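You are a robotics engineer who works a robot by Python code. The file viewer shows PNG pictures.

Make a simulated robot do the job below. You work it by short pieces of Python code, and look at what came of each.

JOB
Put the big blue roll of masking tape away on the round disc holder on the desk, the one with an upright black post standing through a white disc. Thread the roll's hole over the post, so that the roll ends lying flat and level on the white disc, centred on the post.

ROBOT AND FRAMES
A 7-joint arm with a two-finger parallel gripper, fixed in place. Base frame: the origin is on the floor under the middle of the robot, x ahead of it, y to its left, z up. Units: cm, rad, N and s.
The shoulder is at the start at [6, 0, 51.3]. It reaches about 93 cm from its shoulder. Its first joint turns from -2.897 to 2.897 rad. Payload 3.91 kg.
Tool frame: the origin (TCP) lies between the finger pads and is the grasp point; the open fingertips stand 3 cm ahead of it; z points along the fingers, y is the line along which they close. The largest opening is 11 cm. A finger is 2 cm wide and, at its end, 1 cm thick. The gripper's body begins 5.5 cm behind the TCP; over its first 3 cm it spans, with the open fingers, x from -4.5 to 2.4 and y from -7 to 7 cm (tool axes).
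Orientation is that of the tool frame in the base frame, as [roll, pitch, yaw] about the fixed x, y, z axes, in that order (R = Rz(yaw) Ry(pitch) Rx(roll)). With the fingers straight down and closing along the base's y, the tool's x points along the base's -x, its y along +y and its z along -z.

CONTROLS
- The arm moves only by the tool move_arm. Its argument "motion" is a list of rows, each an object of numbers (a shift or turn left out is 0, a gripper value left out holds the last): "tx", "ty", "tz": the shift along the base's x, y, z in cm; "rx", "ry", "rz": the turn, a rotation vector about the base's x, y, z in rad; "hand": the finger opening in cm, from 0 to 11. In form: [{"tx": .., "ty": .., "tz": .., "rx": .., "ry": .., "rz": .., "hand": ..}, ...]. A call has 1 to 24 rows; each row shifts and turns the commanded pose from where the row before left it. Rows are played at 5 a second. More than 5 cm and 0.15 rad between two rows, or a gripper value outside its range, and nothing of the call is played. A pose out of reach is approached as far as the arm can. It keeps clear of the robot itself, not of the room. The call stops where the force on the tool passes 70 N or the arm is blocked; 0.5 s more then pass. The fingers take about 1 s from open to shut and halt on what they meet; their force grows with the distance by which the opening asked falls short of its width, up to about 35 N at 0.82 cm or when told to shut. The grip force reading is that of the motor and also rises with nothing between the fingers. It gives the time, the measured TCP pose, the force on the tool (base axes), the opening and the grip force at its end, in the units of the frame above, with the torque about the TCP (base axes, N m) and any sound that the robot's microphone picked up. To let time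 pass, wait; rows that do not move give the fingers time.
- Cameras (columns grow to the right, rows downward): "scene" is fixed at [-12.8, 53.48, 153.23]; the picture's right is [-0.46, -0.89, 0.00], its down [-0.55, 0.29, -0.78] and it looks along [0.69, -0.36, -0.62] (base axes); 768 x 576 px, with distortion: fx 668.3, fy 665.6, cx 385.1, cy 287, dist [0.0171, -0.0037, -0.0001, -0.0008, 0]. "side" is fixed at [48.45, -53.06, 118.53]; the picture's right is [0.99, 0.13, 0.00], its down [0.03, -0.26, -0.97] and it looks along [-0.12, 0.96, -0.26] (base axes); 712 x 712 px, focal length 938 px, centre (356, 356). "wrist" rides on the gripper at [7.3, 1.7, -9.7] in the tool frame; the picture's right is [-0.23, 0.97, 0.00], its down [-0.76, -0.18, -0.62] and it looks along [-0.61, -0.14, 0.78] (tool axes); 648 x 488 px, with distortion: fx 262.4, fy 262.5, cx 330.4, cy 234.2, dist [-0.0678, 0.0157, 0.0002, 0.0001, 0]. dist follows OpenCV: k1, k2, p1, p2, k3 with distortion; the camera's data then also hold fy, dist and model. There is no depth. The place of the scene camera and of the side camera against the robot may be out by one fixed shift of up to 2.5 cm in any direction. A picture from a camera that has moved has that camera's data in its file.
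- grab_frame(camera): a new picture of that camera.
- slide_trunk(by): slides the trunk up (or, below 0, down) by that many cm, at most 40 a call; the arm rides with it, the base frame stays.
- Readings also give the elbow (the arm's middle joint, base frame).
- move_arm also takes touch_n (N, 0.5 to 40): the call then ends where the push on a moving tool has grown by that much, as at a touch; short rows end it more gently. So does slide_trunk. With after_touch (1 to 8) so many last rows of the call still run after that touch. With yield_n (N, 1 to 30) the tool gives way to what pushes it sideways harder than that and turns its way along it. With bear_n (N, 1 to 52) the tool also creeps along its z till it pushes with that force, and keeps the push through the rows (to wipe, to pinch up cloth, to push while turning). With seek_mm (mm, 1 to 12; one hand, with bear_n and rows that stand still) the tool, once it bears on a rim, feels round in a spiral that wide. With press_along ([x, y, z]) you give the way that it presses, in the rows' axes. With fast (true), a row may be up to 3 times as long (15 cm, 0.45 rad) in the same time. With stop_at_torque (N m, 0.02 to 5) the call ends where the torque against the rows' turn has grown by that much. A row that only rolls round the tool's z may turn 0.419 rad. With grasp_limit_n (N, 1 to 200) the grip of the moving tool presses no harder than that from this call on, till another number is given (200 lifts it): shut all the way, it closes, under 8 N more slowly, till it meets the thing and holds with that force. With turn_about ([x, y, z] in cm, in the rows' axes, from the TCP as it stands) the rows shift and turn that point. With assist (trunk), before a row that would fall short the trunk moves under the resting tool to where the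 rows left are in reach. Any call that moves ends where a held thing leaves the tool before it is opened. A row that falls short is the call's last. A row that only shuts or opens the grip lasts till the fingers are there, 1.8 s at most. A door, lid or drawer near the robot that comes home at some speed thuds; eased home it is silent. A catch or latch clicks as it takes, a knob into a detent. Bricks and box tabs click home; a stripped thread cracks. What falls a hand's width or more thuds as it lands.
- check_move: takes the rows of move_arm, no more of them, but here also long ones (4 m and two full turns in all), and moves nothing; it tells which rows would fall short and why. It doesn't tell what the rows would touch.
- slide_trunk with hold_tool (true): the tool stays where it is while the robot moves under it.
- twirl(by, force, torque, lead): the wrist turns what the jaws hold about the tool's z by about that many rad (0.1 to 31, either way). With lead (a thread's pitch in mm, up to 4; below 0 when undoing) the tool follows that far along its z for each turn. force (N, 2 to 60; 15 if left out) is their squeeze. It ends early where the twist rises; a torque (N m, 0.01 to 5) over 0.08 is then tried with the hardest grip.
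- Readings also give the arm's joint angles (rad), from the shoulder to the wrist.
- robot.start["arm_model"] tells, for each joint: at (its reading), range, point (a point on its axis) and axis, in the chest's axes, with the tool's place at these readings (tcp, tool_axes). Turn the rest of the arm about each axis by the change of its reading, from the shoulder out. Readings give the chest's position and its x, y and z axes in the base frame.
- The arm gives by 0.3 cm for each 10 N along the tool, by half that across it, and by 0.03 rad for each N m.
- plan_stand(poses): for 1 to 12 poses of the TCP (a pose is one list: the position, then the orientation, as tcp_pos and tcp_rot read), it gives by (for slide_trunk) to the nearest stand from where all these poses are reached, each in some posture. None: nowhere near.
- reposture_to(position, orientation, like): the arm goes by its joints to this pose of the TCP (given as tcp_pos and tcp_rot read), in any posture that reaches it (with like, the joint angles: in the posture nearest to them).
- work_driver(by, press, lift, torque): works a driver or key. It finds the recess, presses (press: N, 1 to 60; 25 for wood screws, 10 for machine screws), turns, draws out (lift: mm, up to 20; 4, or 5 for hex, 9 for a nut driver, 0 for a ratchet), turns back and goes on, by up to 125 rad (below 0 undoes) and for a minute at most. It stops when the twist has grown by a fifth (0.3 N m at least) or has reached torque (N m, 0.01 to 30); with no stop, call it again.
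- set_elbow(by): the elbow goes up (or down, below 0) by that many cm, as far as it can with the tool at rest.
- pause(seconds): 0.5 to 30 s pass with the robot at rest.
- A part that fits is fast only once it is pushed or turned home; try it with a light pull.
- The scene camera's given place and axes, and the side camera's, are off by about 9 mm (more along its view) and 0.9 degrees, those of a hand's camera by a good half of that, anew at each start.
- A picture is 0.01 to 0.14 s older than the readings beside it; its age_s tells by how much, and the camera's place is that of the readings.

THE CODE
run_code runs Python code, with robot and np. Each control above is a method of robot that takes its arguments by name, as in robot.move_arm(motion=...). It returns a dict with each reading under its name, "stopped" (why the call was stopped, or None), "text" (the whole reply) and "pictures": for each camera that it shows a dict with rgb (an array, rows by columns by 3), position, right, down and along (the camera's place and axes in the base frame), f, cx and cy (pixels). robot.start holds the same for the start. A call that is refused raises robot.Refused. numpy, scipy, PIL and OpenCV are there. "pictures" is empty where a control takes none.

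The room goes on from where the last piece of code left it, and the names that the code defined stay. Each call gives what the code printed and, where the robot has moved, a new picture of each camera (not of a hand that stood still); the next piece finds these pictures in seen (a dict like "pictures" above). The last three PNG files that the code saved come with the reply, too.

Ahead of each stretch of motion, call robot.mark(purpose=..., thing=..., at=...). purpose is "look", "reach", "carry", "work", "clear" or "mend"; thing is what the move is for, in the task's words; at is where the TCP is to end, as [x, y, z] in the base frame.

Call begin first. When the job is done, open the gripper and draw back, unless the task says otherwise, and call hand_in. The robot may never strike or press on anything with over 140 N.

Request:
begin()

```text
The code runs in /workdir/runs/start0.
t: 0.0
tcp_pos: [33.84, 0.2, 83.17]
tcp_rot: [-3.139, 0.001, -3.141]
ft_force: [-0.5, 0.6, -0.3]
wrist_torque: [0.03, -0.02, 0.0]
finger_gap: 11.0
grasp_force: 0.0
joint angles: [-0.091, -0.199, -0.065, 1.436, -0.014, 1.904, 0.024]
elbow: [2.66, -0.81, 88.69]
trunk travel left (down, up): [-6.8, 12.2]
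chest position: [0.08, 0.16, 51.3]
chest axes: [[1.0, 0.0, -0.0004], [0.0, 1.0, -0.0011], [0.0004, 0.0011, 1.0]]
at 0 s; pictures: scene, wrist, side
```

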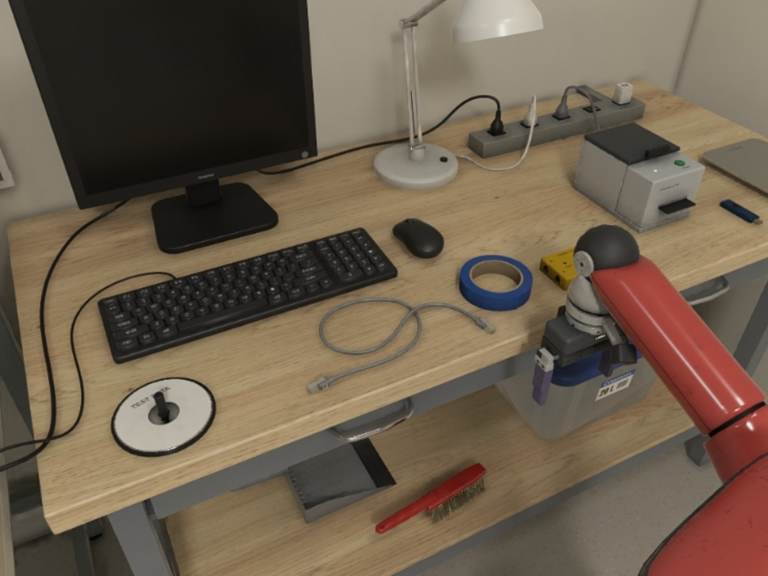

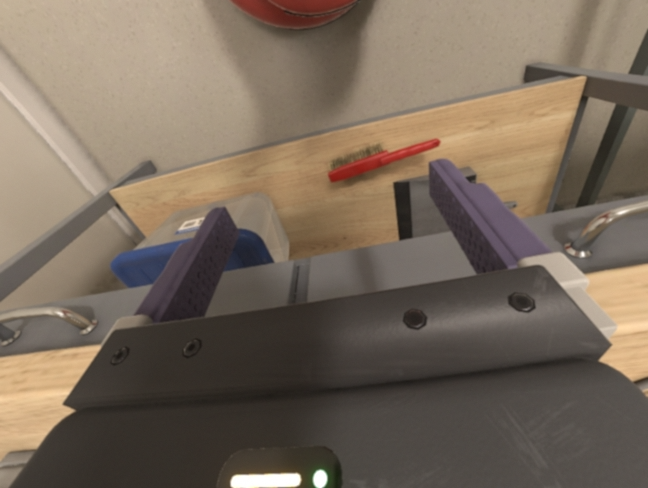

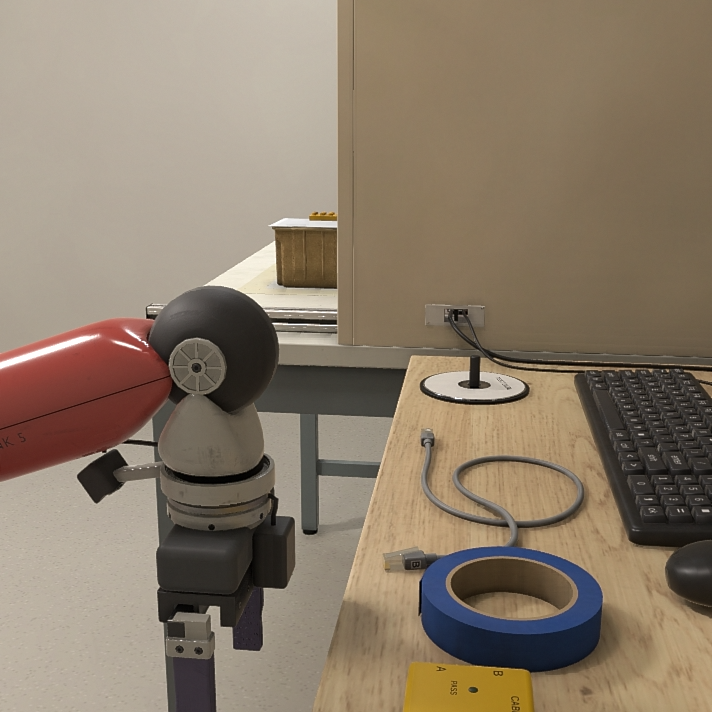

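```python
import cv2
from PIL import Image
P=robot.start['pictures']
for k,v in P.items():
    print(k,{a:(b if a!='rgb' else b.shape) for a,b in v.items()})
print({k:v for k,v in robot.start.items() if k not in('pictures',)})
def crop(p,box,s,name):
    im=Image.fromarray(p['rgb']).crop(box); im=im.resize((im.width*s,im.height*s),Image.BICUBIC); im.save(name)
crop(P['scene'],(440,235,560,325),8,'a.png')
crop(P['scene'],(100,365,230,465),8,'b.png')
crop(P['side'],(400,330,640,690),4,'c.png')
```

```text
scene {'position': array([-12.8 ,  53.48, 153.23]), 'right': array([-0.4635, -0.8861,  0.    ]), 'down': array([-0.5519,  0.2887, -0.7823]), 'along': array([ 0.6932, -0.3626, -0.6229]), 'f': 668.3, 'cx': 385.1, 'cy': 287.0, 'fy': 665.6, 'dist': array([ 0.0171, -0.0037, -0.0001, -0.0008,  0.    ]), 'model': 'radial', 'age_s': 0.068, 'rgb': (576, 768, 3)}
wrist {'position': array([26.42,  1.96, 92.89]), 'right': array([ 2.278e-01,  9.737e-01, -6.000e-04]), 'down': array([ 0.7607, -0.1775,  0.6244]), 'along': array([ 0.6078, -0.1427, -0.7811]), 'f': 262.4, 'cx': 330.4, 'cy': 234.2, 'fy': 262.5, 'dist': array([-0.0678,  0.0157,  0.0002,  0.0001,  0.    ]), 'model': 'radial', 'age_s': 0.033, 'rgb': (488, 648, 3)}
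side {'position': array([ 48.45, -53.06, 118.53]), 'right': array([0.9921, 0.1252, 0.    ]), 'down': array([ 0.0326, -0.2581, -0.9656]), 'along': array([-0.1209,  0.958 , -0.2601]), 'f': 937.6, 'cx': 356.0, 'cy': 356.0, 'age_s': 0.08, 'rgb': (712, 712, 3)}
{'stopped': None, 'text': 't: 0.0\ntcp_pos: [33.84, 0.2, 83.17]\ntcp_rot: [-3.139, 0.001, -3.141]\nft_force: [-0.5, 0.6, -0.3]\nwrist_torque: [0.03, -0.02, 0.0]\nfinger_gap: 11.0\ngrasp_force: 0.0\njoint angles: [-0.091, -0.199, -0.065, 1.436, -0.014, 1.904, 0.024]\nelbow: [2.66, -0.81, 88.69]\ntrunk travel left (down, up): [-6.8, 12.2]\nchest position: [0.08, 0.16, 51.3]\nchest axes: [[1.0, 0.0, -0.0004], [0.0, 1.0, -0.0011], [0.0004, 0.0011, 1.0]]', 't': 0.0, 'tcp_pos': [33.84, 0.2, 83.17], 'tcp_rot': [-3.139, 0.001, -3.141], 'ft_force': [-0.5, 0.6, -0.3], 'wrist_torque': [0.03, -0.02, 0.0], 'finger_gap': 11.0, 'grasp_force': 0.0, 'joint angles': [-0.091, -0.199, -0.065, 1.436, -0.014, 1.904, 0.024], 'elbow': [2.66, -0.81, 88.69], 'trunk travel left (down, up)': [-6.8, 12.2], 'chest position': [0.08, 0.16, 51.3], 'chest axes': [[1.0, 0.0, -0.0004], [0.0, 1.0, -0.0011], [0.0004, 0.0011, 1.0]], 'arm_model': {'at': [-0.09163, -0.19897, -0.06458, 1.43676, -0.01344, 1.90346, 0.02374], 'range': [[-2.86234, 2.86234], [-1.46608, 2.05949], [-2.56563, 2.56563], [0.03491, 2.56563], [-2.86234, 2.86234], [-2.00713, 2.00713], [-3.00197, 3.00197]], 'point': [[5.99, -0.04, -16.73], [5.98, -0.06, 0.02], [3.76, -0.27, 11.03], [2.32, -0.68, 37.47], [11.53, -0.52, 44.68], [33.73, 0.0, 52.36], [33.73, 0.01, 45.36]], 'axis': [[0.0004, 0.0011, -1.0], [-0.0914, 0.9958, 0.001], [-0.1972, -0.0191, 0.9802], [-0.0282, 0.9995, 0.0138], [0.9448, 0.0221, 0.3269], [-0.0238, 0.9997, 0.0011], [0.0004, 0.0011, -1.0]], 'slides': [False, False, False, False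, False, False, False], 'tcp': [33.74, 0.03, 31.86], 'tool_axes': [[-1.0, 0.0, -0.0004], [0.0, 1.0, 0.0011], [0.0004, 0.0011, -1.0]]}}
at 0 s; pictures: a.png, b.png, c.png
```

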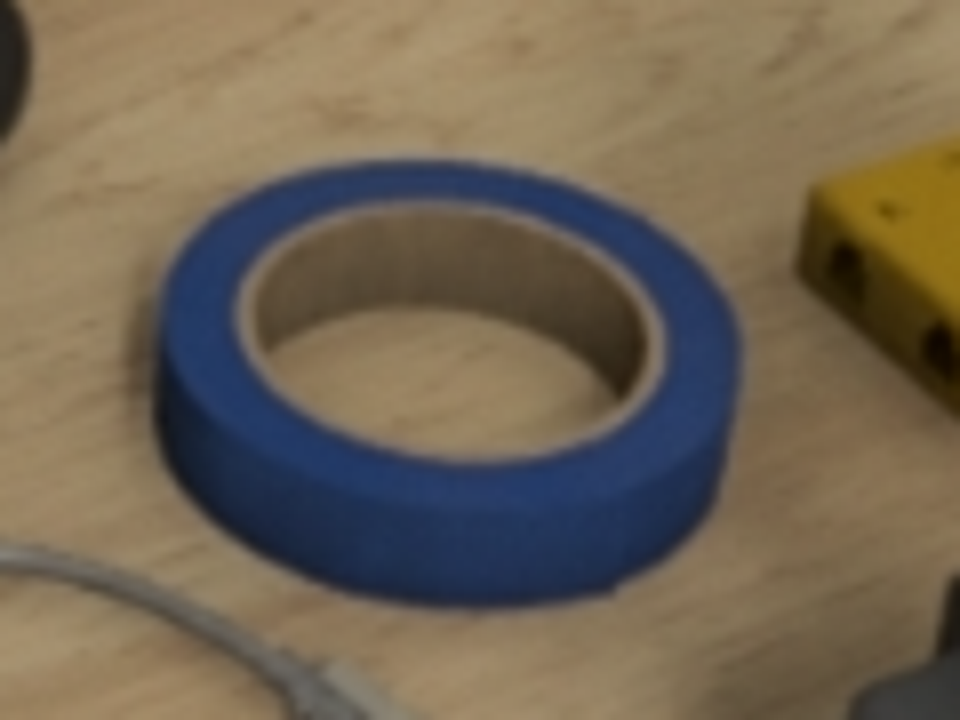

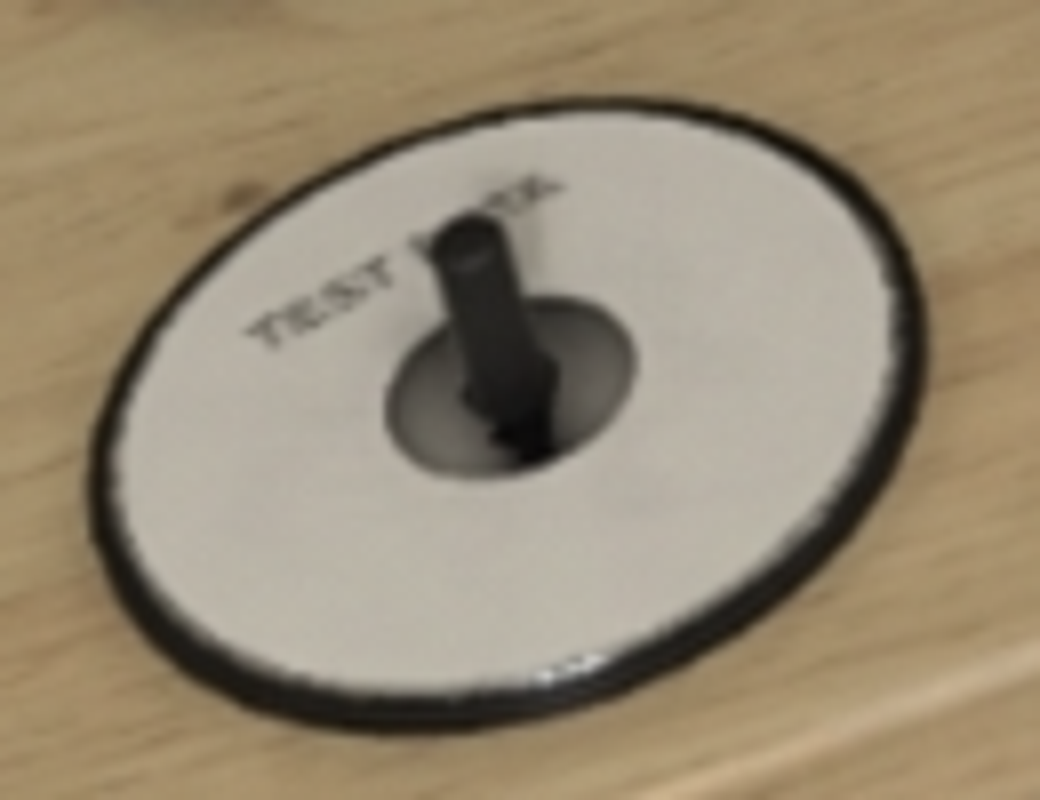

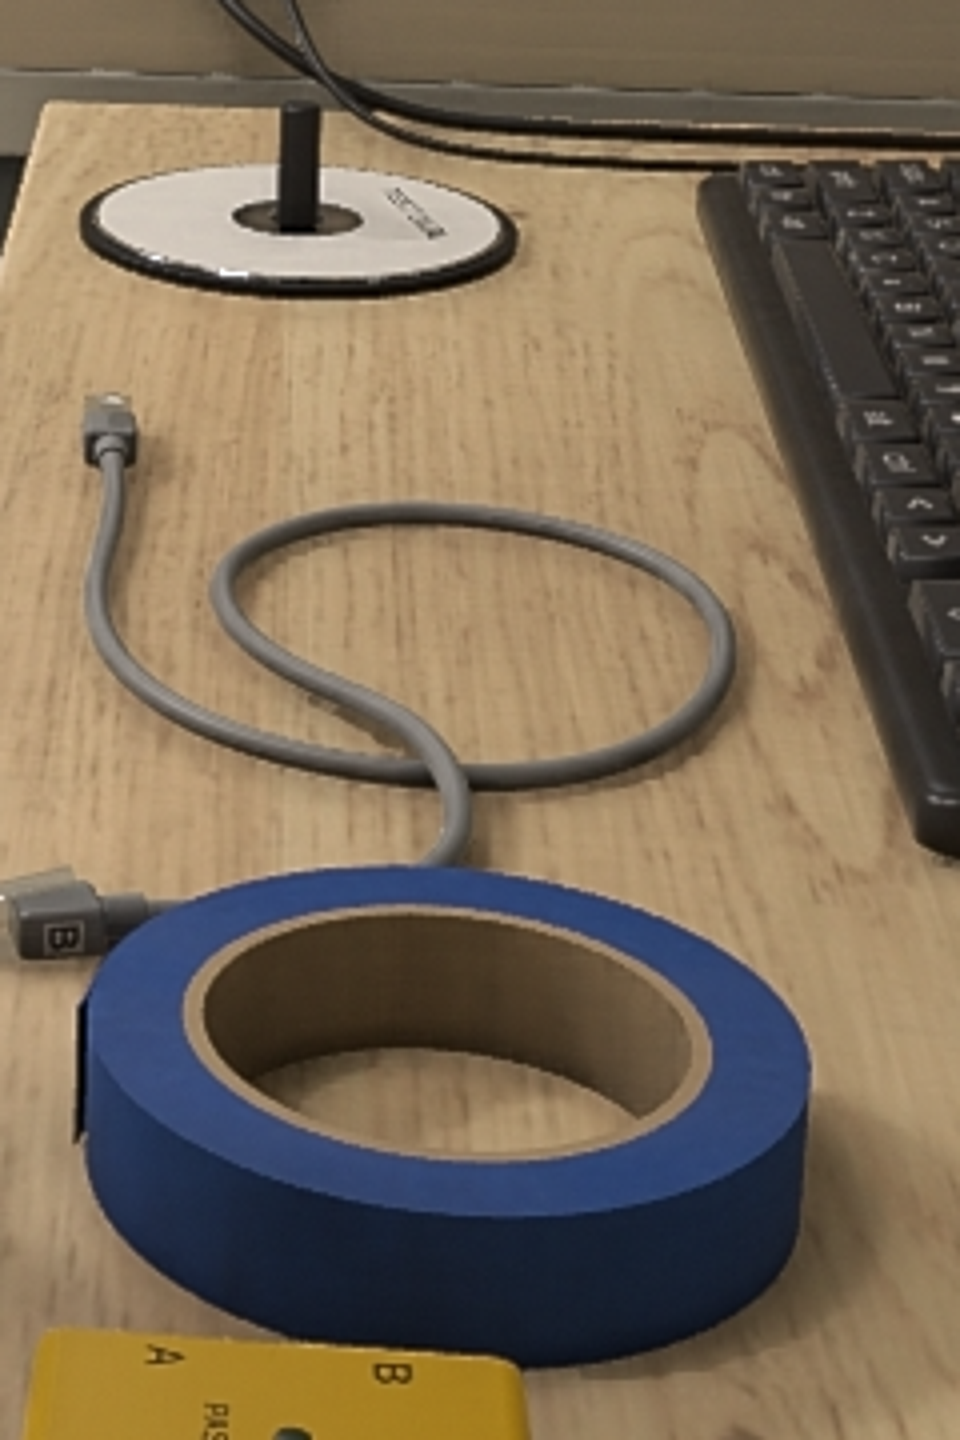

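```python
from scipy.spatial.transform import Rotation as Rot
from scipy.optimize import least_squares
def KD(p):
    K=np.array([[p['f'],0,p['cx']],[0,p.get('fy',p['f']),p['cy']],[0,0,1.]])
    return K,np.array(p.get('dist',np.zeros(5)),float)
def RC(p): return np.array([p['right'],p['down'],p['along']],float)
def ray(p,uv):
    K,D=KD(p); n=cv2.undistortPoints(np.array(uv,float).reshape(-1,1,2),K,D).reshape(-1,2)
    d=np.c_[n,np.ones(len(n))]@RC(p); d/=np.linalg.norm(d,axis=1)[:,None]
    return d if np.ndim(uv)>1 else d[0]
def proj(p,X):
    K,D=KD(p); X=np.array(X,float); c=(X.reshape(-1,3)-p['position'])@RC(p).T
    u=cv2.projectPoints(c,np.zeros(3),np.zeros(3),K,D)[0].reshape(-1,2)
    return u if X.ndim>1 else u[0]
def tri(obs):
    A=np.zeros((3,3));b=np.zeros(3)
    for p,uv in obs:
        d=ray(p,uv);M=np.eye(3)-np.outer(d,d);A+=M;b+=M@p['position']
    X=np.linalg.solve(A,b)
    return X,[np.round(proj(p,X)-uv,1) for p,uv in obs]
def onz(p,uv,z):
    d=ray(p,uv); 
    if d.ndim>1: return p['position']+d*((z-p['position'][2])/d[:,2])[:,None]
    return p['position']+d*(z-p['position'][2])/d[2]
S,D_,W=P['scene'],P['side'],P['wrist']
print('roll top',tri([(S,(440+452/8-.5,235+333/8-.5)),(D_,(400+448/4-.5,330+1028/4-.5))]))
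print('post top',tri([(S,(100+466/8-.5,365+240/8-.5)),(D_,(400+300/4-.5,330+105/4-.5))]))
print('post base',tri([(S,(100+511/8-.5,365+388/8-.5)),(D_,(400+297/4-.5,330+218/4-.5))]))
print('plug',tri([(S,(318,386)),(D_,(427,436))]))
print('desk corner',tri([(S,(43,515)),(D_,(411,356))]))
def Rtool(r): return Rot.from_euler('xyz',r).as_matrix()
T=np.array(robot.start['tcp_pos']);R=Rtool(robot.start['tcp_rot'])
def overlay(p,pts,box,s,name):
    im=np.array(Image.fromarray(p['rgb']).crop(box).resize(((box[2]-box[0])*s,(box[3]-box[1])*s),Image.BICUBIC))
    for u in proj(p,np.array(pts)):
        cv2.circle(im,(int((u[0]+.5-box[0])*s),int((u[1]+.5-box[1])*s)),2,(0,255,0),-1)
    Image.fromarray(im).save(name)
pts=[T+R@np.array([x,y,z]) for x in(-1,1) for y in(-6.5,-5.5,5.5,6.5) for z in(3,)]+[T+R@np.array([x,y,-5.5]) for x in(-1,1) for y in(-7,7)]
overlay(S,pts,(510,270,660,420),6,'a.png')
overlay(D_,pts,(120,480,320,712),4,'b.png')
overlay(W,pts,(0,0,648,488),2,'c.png')
```

```text
roll top (array([51.7016478 ,  0.12650162, 89.85776816]), [array([1.3, 1.7]), array([ 4.2, -3.2])])
post top (array([49.43400735, 52.06085924, 91.02511974]), [array([2.9, 5.1]), array([ 4.5, -4.5])])
post base (array([49.45613582, 52.06574158, 87.60658437]), [array([2.8, 4.8]), array([ 4.5, -4.2])])
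plug (array([44.90274683, 32.9842734 , 87.6869169 ]), [array([2., 3.]), array([ 3.8, -3.1])])
desk corner (array([41.34108821, 67.03314433, 86.83704368]), [array([4.5, 7.2]), array([ 5.3, -4.7])])
at 0 s; pictures: a.png, b.png, c.png
```

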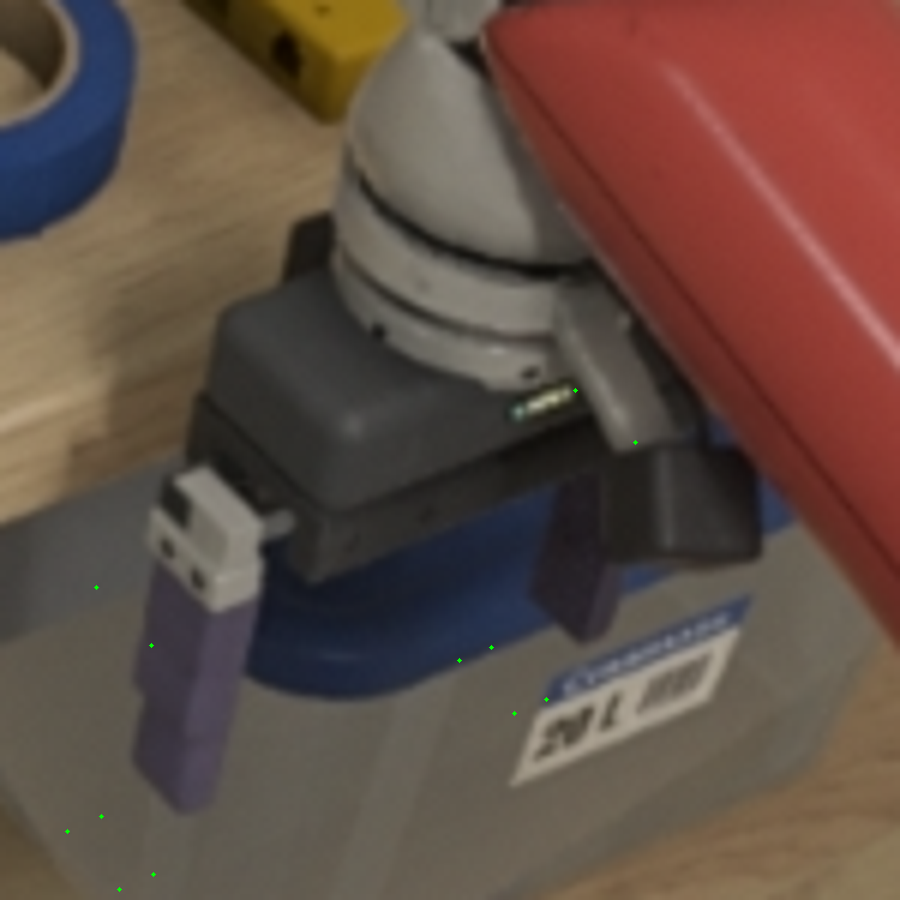

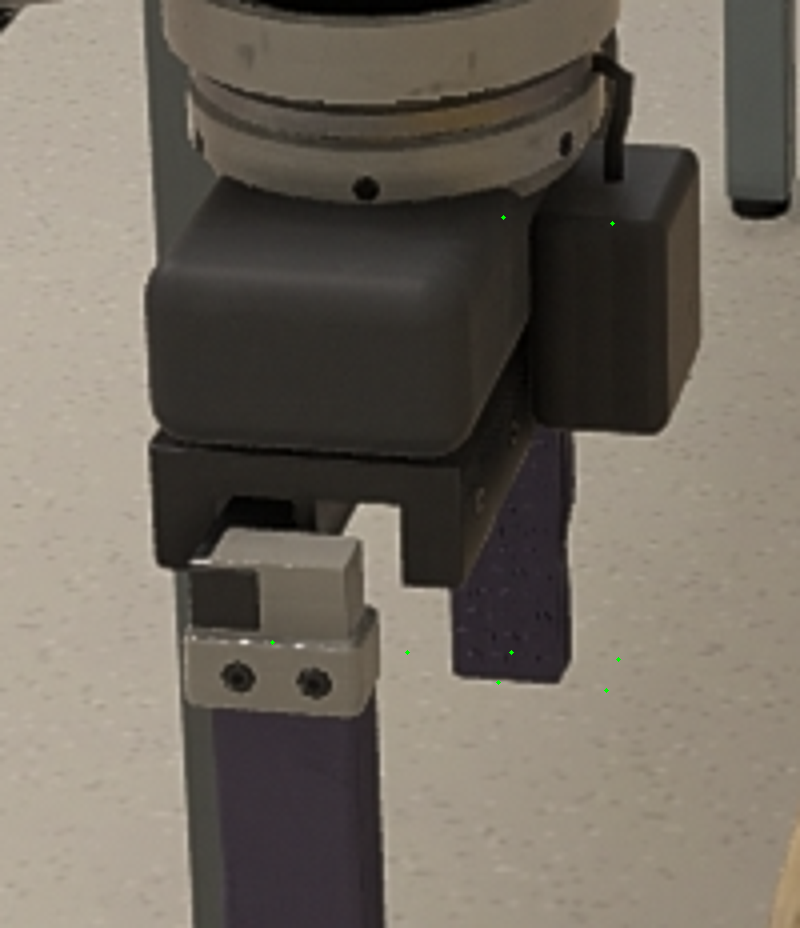

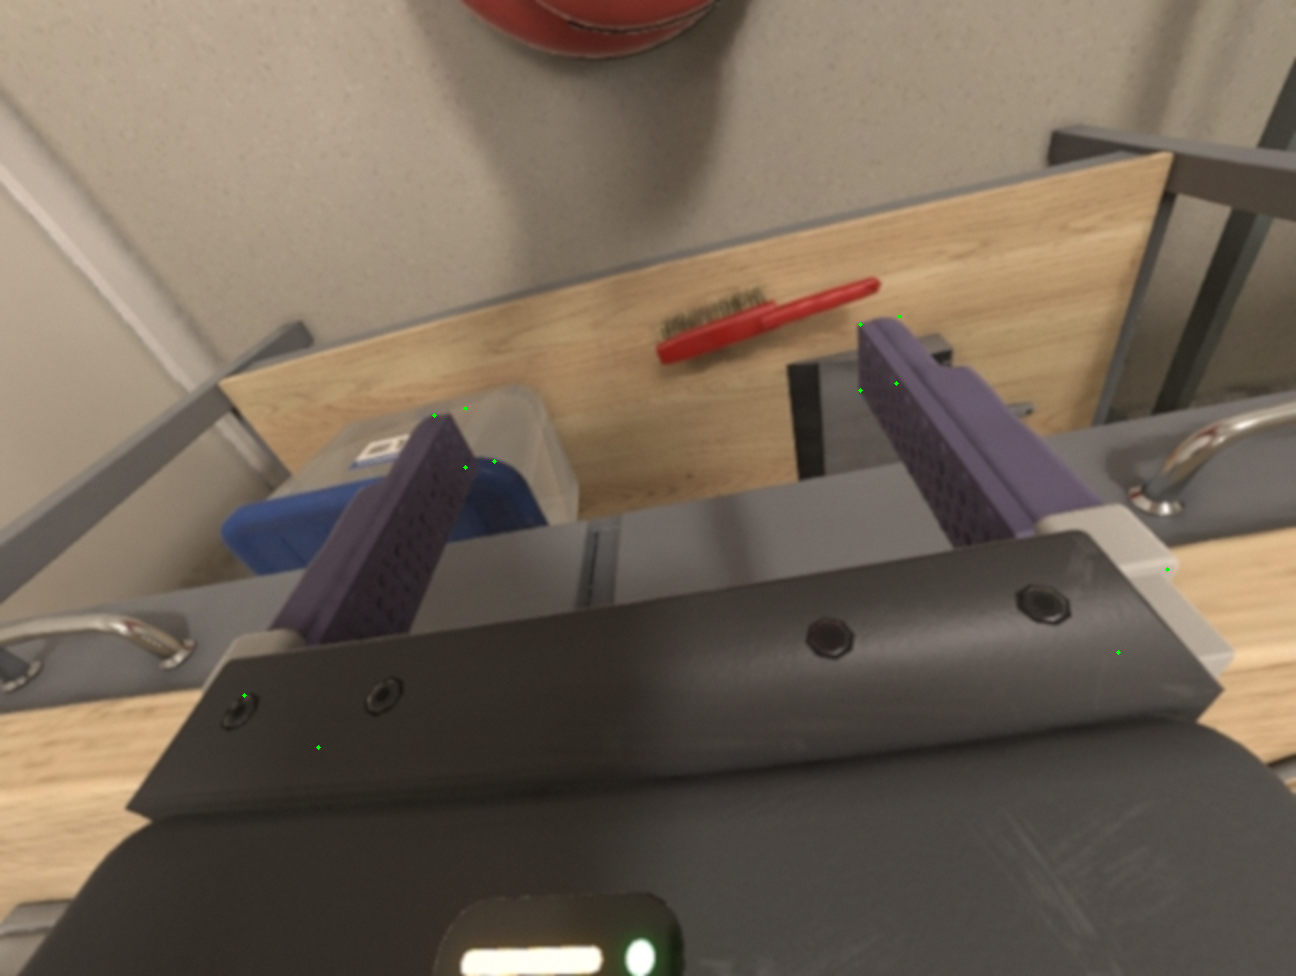

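```python
def avg(cam,n=6):
    fr=[robot.grab_frame(camera=cam)['pictures'][cam] for i in range(n)]
    p=dict(fr[-1]); p['rgb']=np.mean([f['rgb'].astype(float) for f in fr],0).round().astype(np.uint8); return p
S0,D0,W0=avg('scene'),avg('side'),avg('wrist')
def gridcrop(p,box,s,name,step=10,pts=None,gain=1.0):
    im=np.array(Image.fromarray(p['rgb']).crop(box).resize(((box[2]-box[0])*s,(box[3]-box[1])*s),Image.BICUBIC))
    im=(255*(im/255.)**(1/gain)).astype(np.uint8).copy()
    for x in range(-(-box[0]//step)*step,box[2],step):
        X=int((x+.5-box[0])*s); cv2.line(im,(X,0),(X,8),(255,255,0),1); cv2.putText(im,str(x),(X-12,20),0,.35,(255,255,0),1)
    for y in range(-(-box[1]//step)*step,box[3],step):
        Y=int((y+.5-box[1])*s); cv2.line(im,(0,Y),(8,Y),(255,255,0),1); cv2.putText(im,str(y),(10,Y+4),0,.35,(255,255,0),1)
    if pts is not None:
        for u in pts: cv2.circle(im,(int((u[0]+.5-box[0])*s),int((u[1]+.5-box[1])*s)),1,(0,255,0),-1)
    Image.fromarray(im).save(name)
gridcrop(S0,(380,200,660,420),4,'a.png',20,gain=1.3)
gridcrop(D0,(340,340,712,712),3,'b.png',20,gain=1.3)
gridcrop(S0,(0,260,360,560),3,'c.png',20,gain=1.3)
```

```text
at 0 s; pictures: a.png, b.png, c.png
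```

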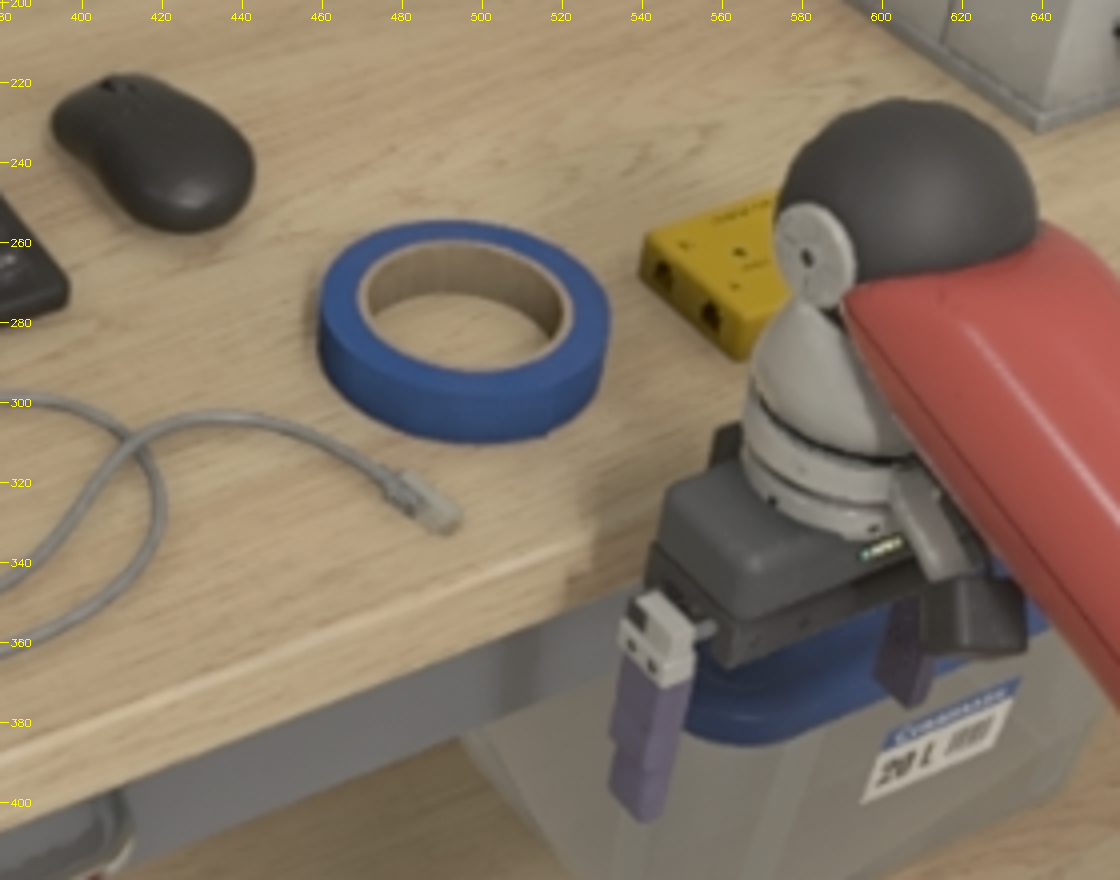

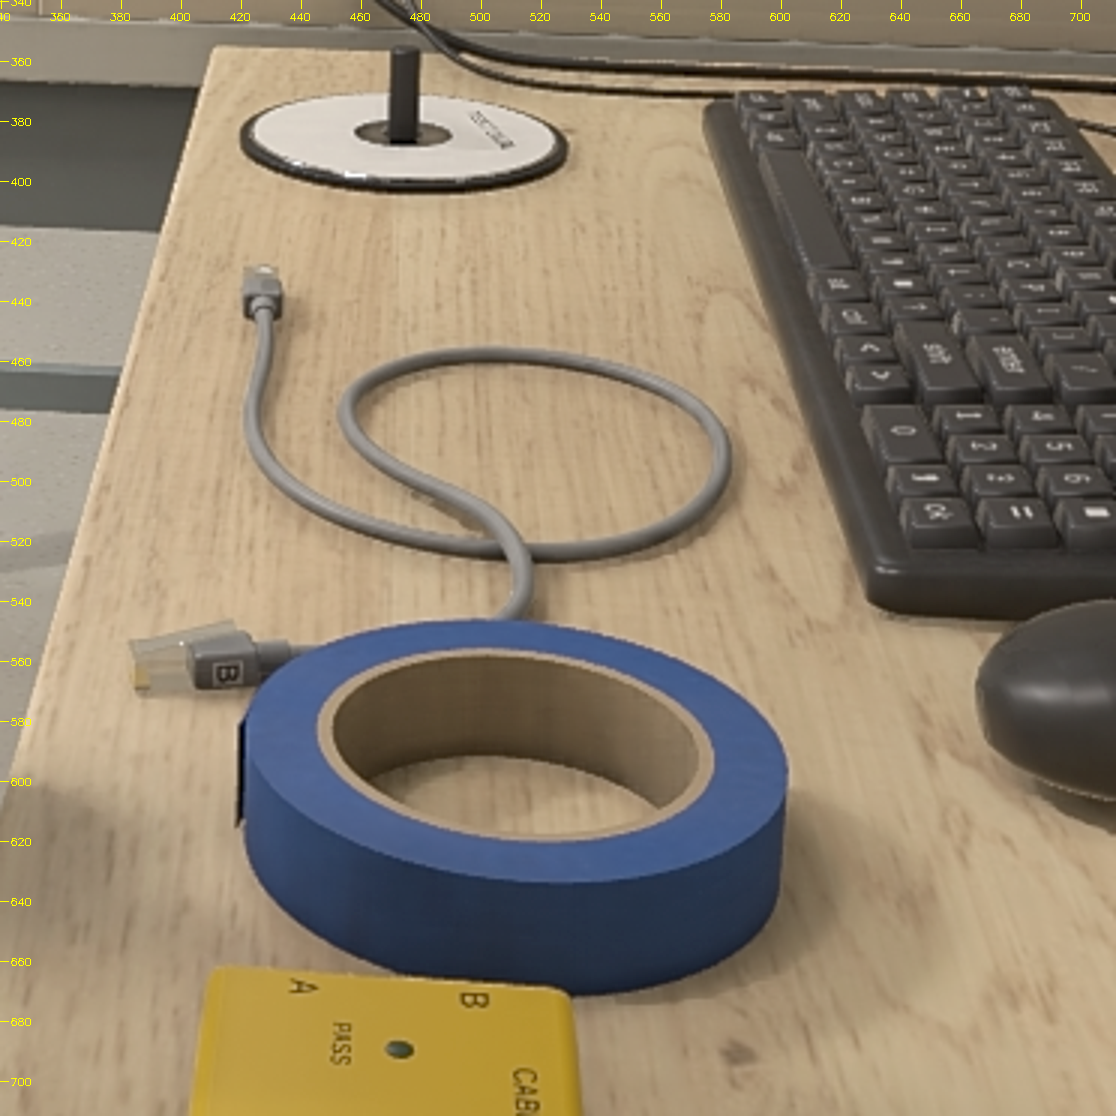

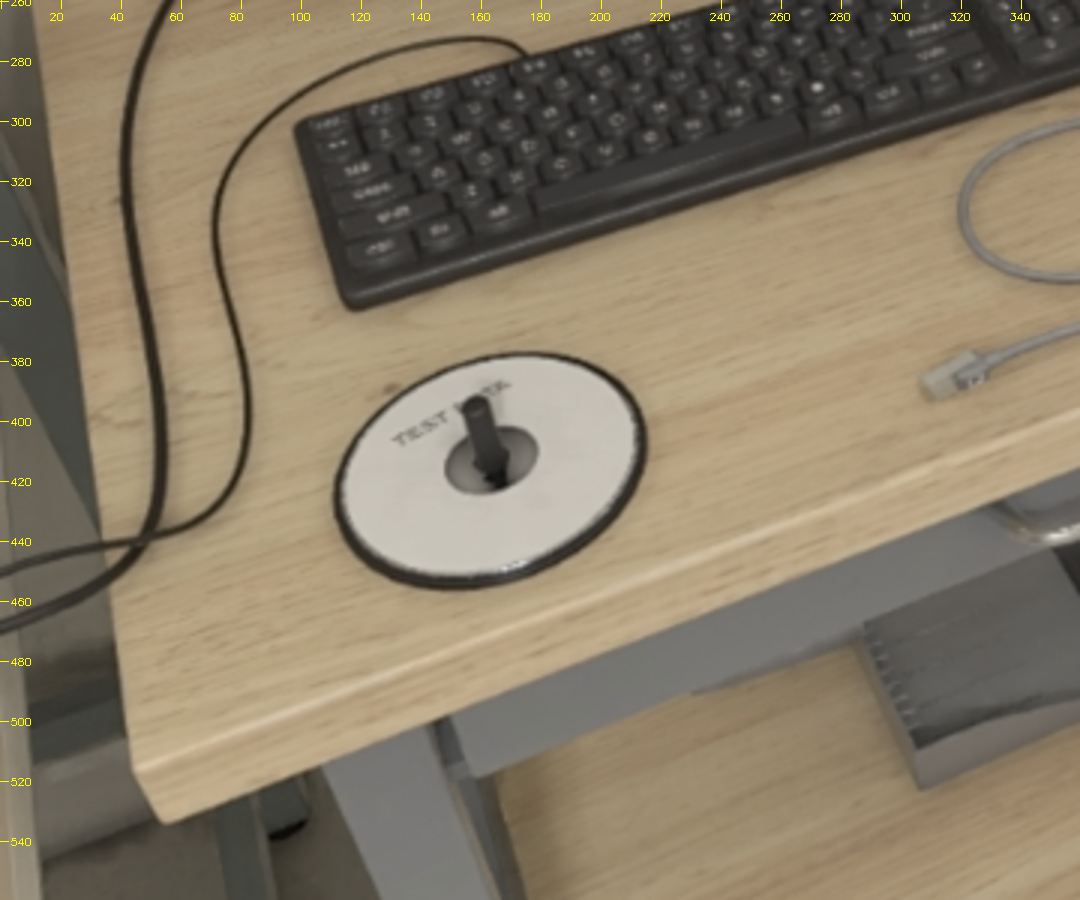

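```python
from scipy.ndimage import map_coordinates, gaussian_filter1d
def circ(c,r,a): return np.c_[c[0]+r*np.cos(a),c[1]+r*np.sin(a),np.full(len(a),c[2])]
def edges(F,U,N,w,sign,thr):
    out=[];s=np.arange(-w,w+.01,.1)
    for u,n in zip(U,N):
        q=u+s[:,None]*n
        if q.min()<1 or q[:,0].max()>F.shape[1]-2 or q[:,1].max()>F.shape[0]-2: continue
        v=map_coordinates(F,[q[:,1],q[:,0]],order=1)
        g=sign*gaussian_filter1d(v,6,order=1,mode='nearest')*10;i=g.argmax()
        if g[i]>thr and 3<i<len(s)-4: out.append(q[i])
    return np.array(out)
def cedges(p,F,c,r,w,sign,thr,a=None):
    if a is None:a=np.linspace(0,2*np.pi,90,endpoint=False)
    U=proj(p,circ(c,r,a));Tn=proj(p,circ(c,r,a+.01))-U;N=np.c_[Tn[:,1],-Tn[:,0]];N/=np.linalg.norm(N,axis=1)[:,None]
    N*=np.sign(((proj(p,circ(c,r+.1,a))-U)*N).sum(1))[:,None]
    return edges(F,U,N,w,sign,thr)
def fitc(p,E,z):
    Q=onz(p,E,z)[:,:2]
    r=least_squares(lambda x:np.linalg.norm(Q-x[:2],axis=1)-x[2],[*Q.mean(0),4],loss='soft_l1',f_scale=.04)
    return r.x,r.fun
def blue(p): f=p['rgb'].astype(float); return f[...,2]-f[...,0]
def red(p): return p['rgb'][...,0].astype(float)
def lum(p): return p['rgb'].astype(float).mean(2)
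def track(p,F,c,r,sign,thr,ws=(4,2.5,2),a=None):
    c=np.array(c,float)
    for w in ws:
        E=cedges(p,F,c,r,w,sign,thr,a);x,f=fitc(p,E,c[2]);c[:2]=x[:2];r=x[2]
    k=np.abs(f)<max(3*np.median(np.abs(f))*1.48,.03)
    return c,r,E[k],f[k].std()
ED={}
for nm,p,uv in(('S',S0,(496,276.1)),('D',D0,(511.5,586.5))):
    c=onz(p,uv,89.9)
    c,r,E,s=track(p,red(p),c,4.0,-1,8,ws=(2.5,2,1.5));ED[nm,'core']=E;print(nm,'core',c,r,len(E),s)
    az=np.arctan2(*(c-p['position'])[[1,0]])
    E=cedges(p,red(p),c,r*1.37,3,1,8,az+np.linspace(-1.5,1.5,40));ED[nm,'top']=E;print(fitc(p,E,89.9)[0])
    aa=az+np.pi+(np.linspace(-1.3,.3,25) if nm=='S' else np.r_[np.linspace(-1.3,-.5,12),np.linspace(.35,1.3,12)])
    E=cedges(p,red(p),c-[0,0,2.4],r*1.37,4,1,6,aa);ED[nm,'bot']=E;print(fitc(p,E,87.5)[0])
for nm,p,uv in(('S',S0,(163.4,413)),('D',D0,(473.8,384))):
    c=onz(p,uv,87.6)
    c1,r,E,s=track(p,lum(p),c,5.9,-1,15);ED[nm,'disc']=E;print(nm,'disc',c1,r,len(E),s)
    c1,r,E,s=track(p,lum(p),c,1.9,1,15,ws=(2,2));ED[nm,'hub']=E;print(nm,'hub',c1,r,len(E),s)
# wrist ball outline
for nm,p,c,r,aa in(('S',S0,(606.5,256),32,np.radians(np.linspace(-150,-15,30))),('D',D0,(215,351),64,np.radians(np.linspace(-140,40,40)))):
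    N=np.c_[np.cos(aa),np.sin(aa)];ED[nm,'ball']=edges(lum(p),np.array(c)+r*N,N,4,1,10)
gridcrop(S0,(440,200,660,420),5,'a.png',20,np.vstack([v for k,v in ED.items() if k[0]=='S']))
gridcrop(D0,(130,270,630,712),3,'b.png',20,np.vstack([v for k,v in ED.items() if k[0]=='D']))
gridcrop(S0,(520,335,630,415),10,'c.png',10,gain=1.6)
```

```text
S core [ 5.22991978e+01 -9.94214901e-03  8.99000000e+01] 4.184934022119828 90 0.025071172705404314
[5.22832504e+01 1.75320868e-02 5.59160401e+00]
[52.17431969  0.08340797  5.57185099]
D core [51.37577881 -0.29541512 89.9       ] 3.9906493502366054 90 0.022871006010482628
[51.32581644 -0.4547856   5.52116258]
[51.38221961 -0.30560089  5.4691251 ]
S disc [50.41466271 52.18351054 87.6       ] 5.964034938840938 86 0.039885753904244606
S hub [50.47711359 52.18717785 87.6       ] 1.9268376258987276 80 0.01607034924839115
D disc [48.9439697 50.1966903 87.6      ] 5.6428150035901625 86 0.08388368751048145
D hub [48.96014418 50.358906   87.6       ] 1.821717949171879 77 0.03994479159257632
at 0 s; pictures: a.png, b.png, c.png
```

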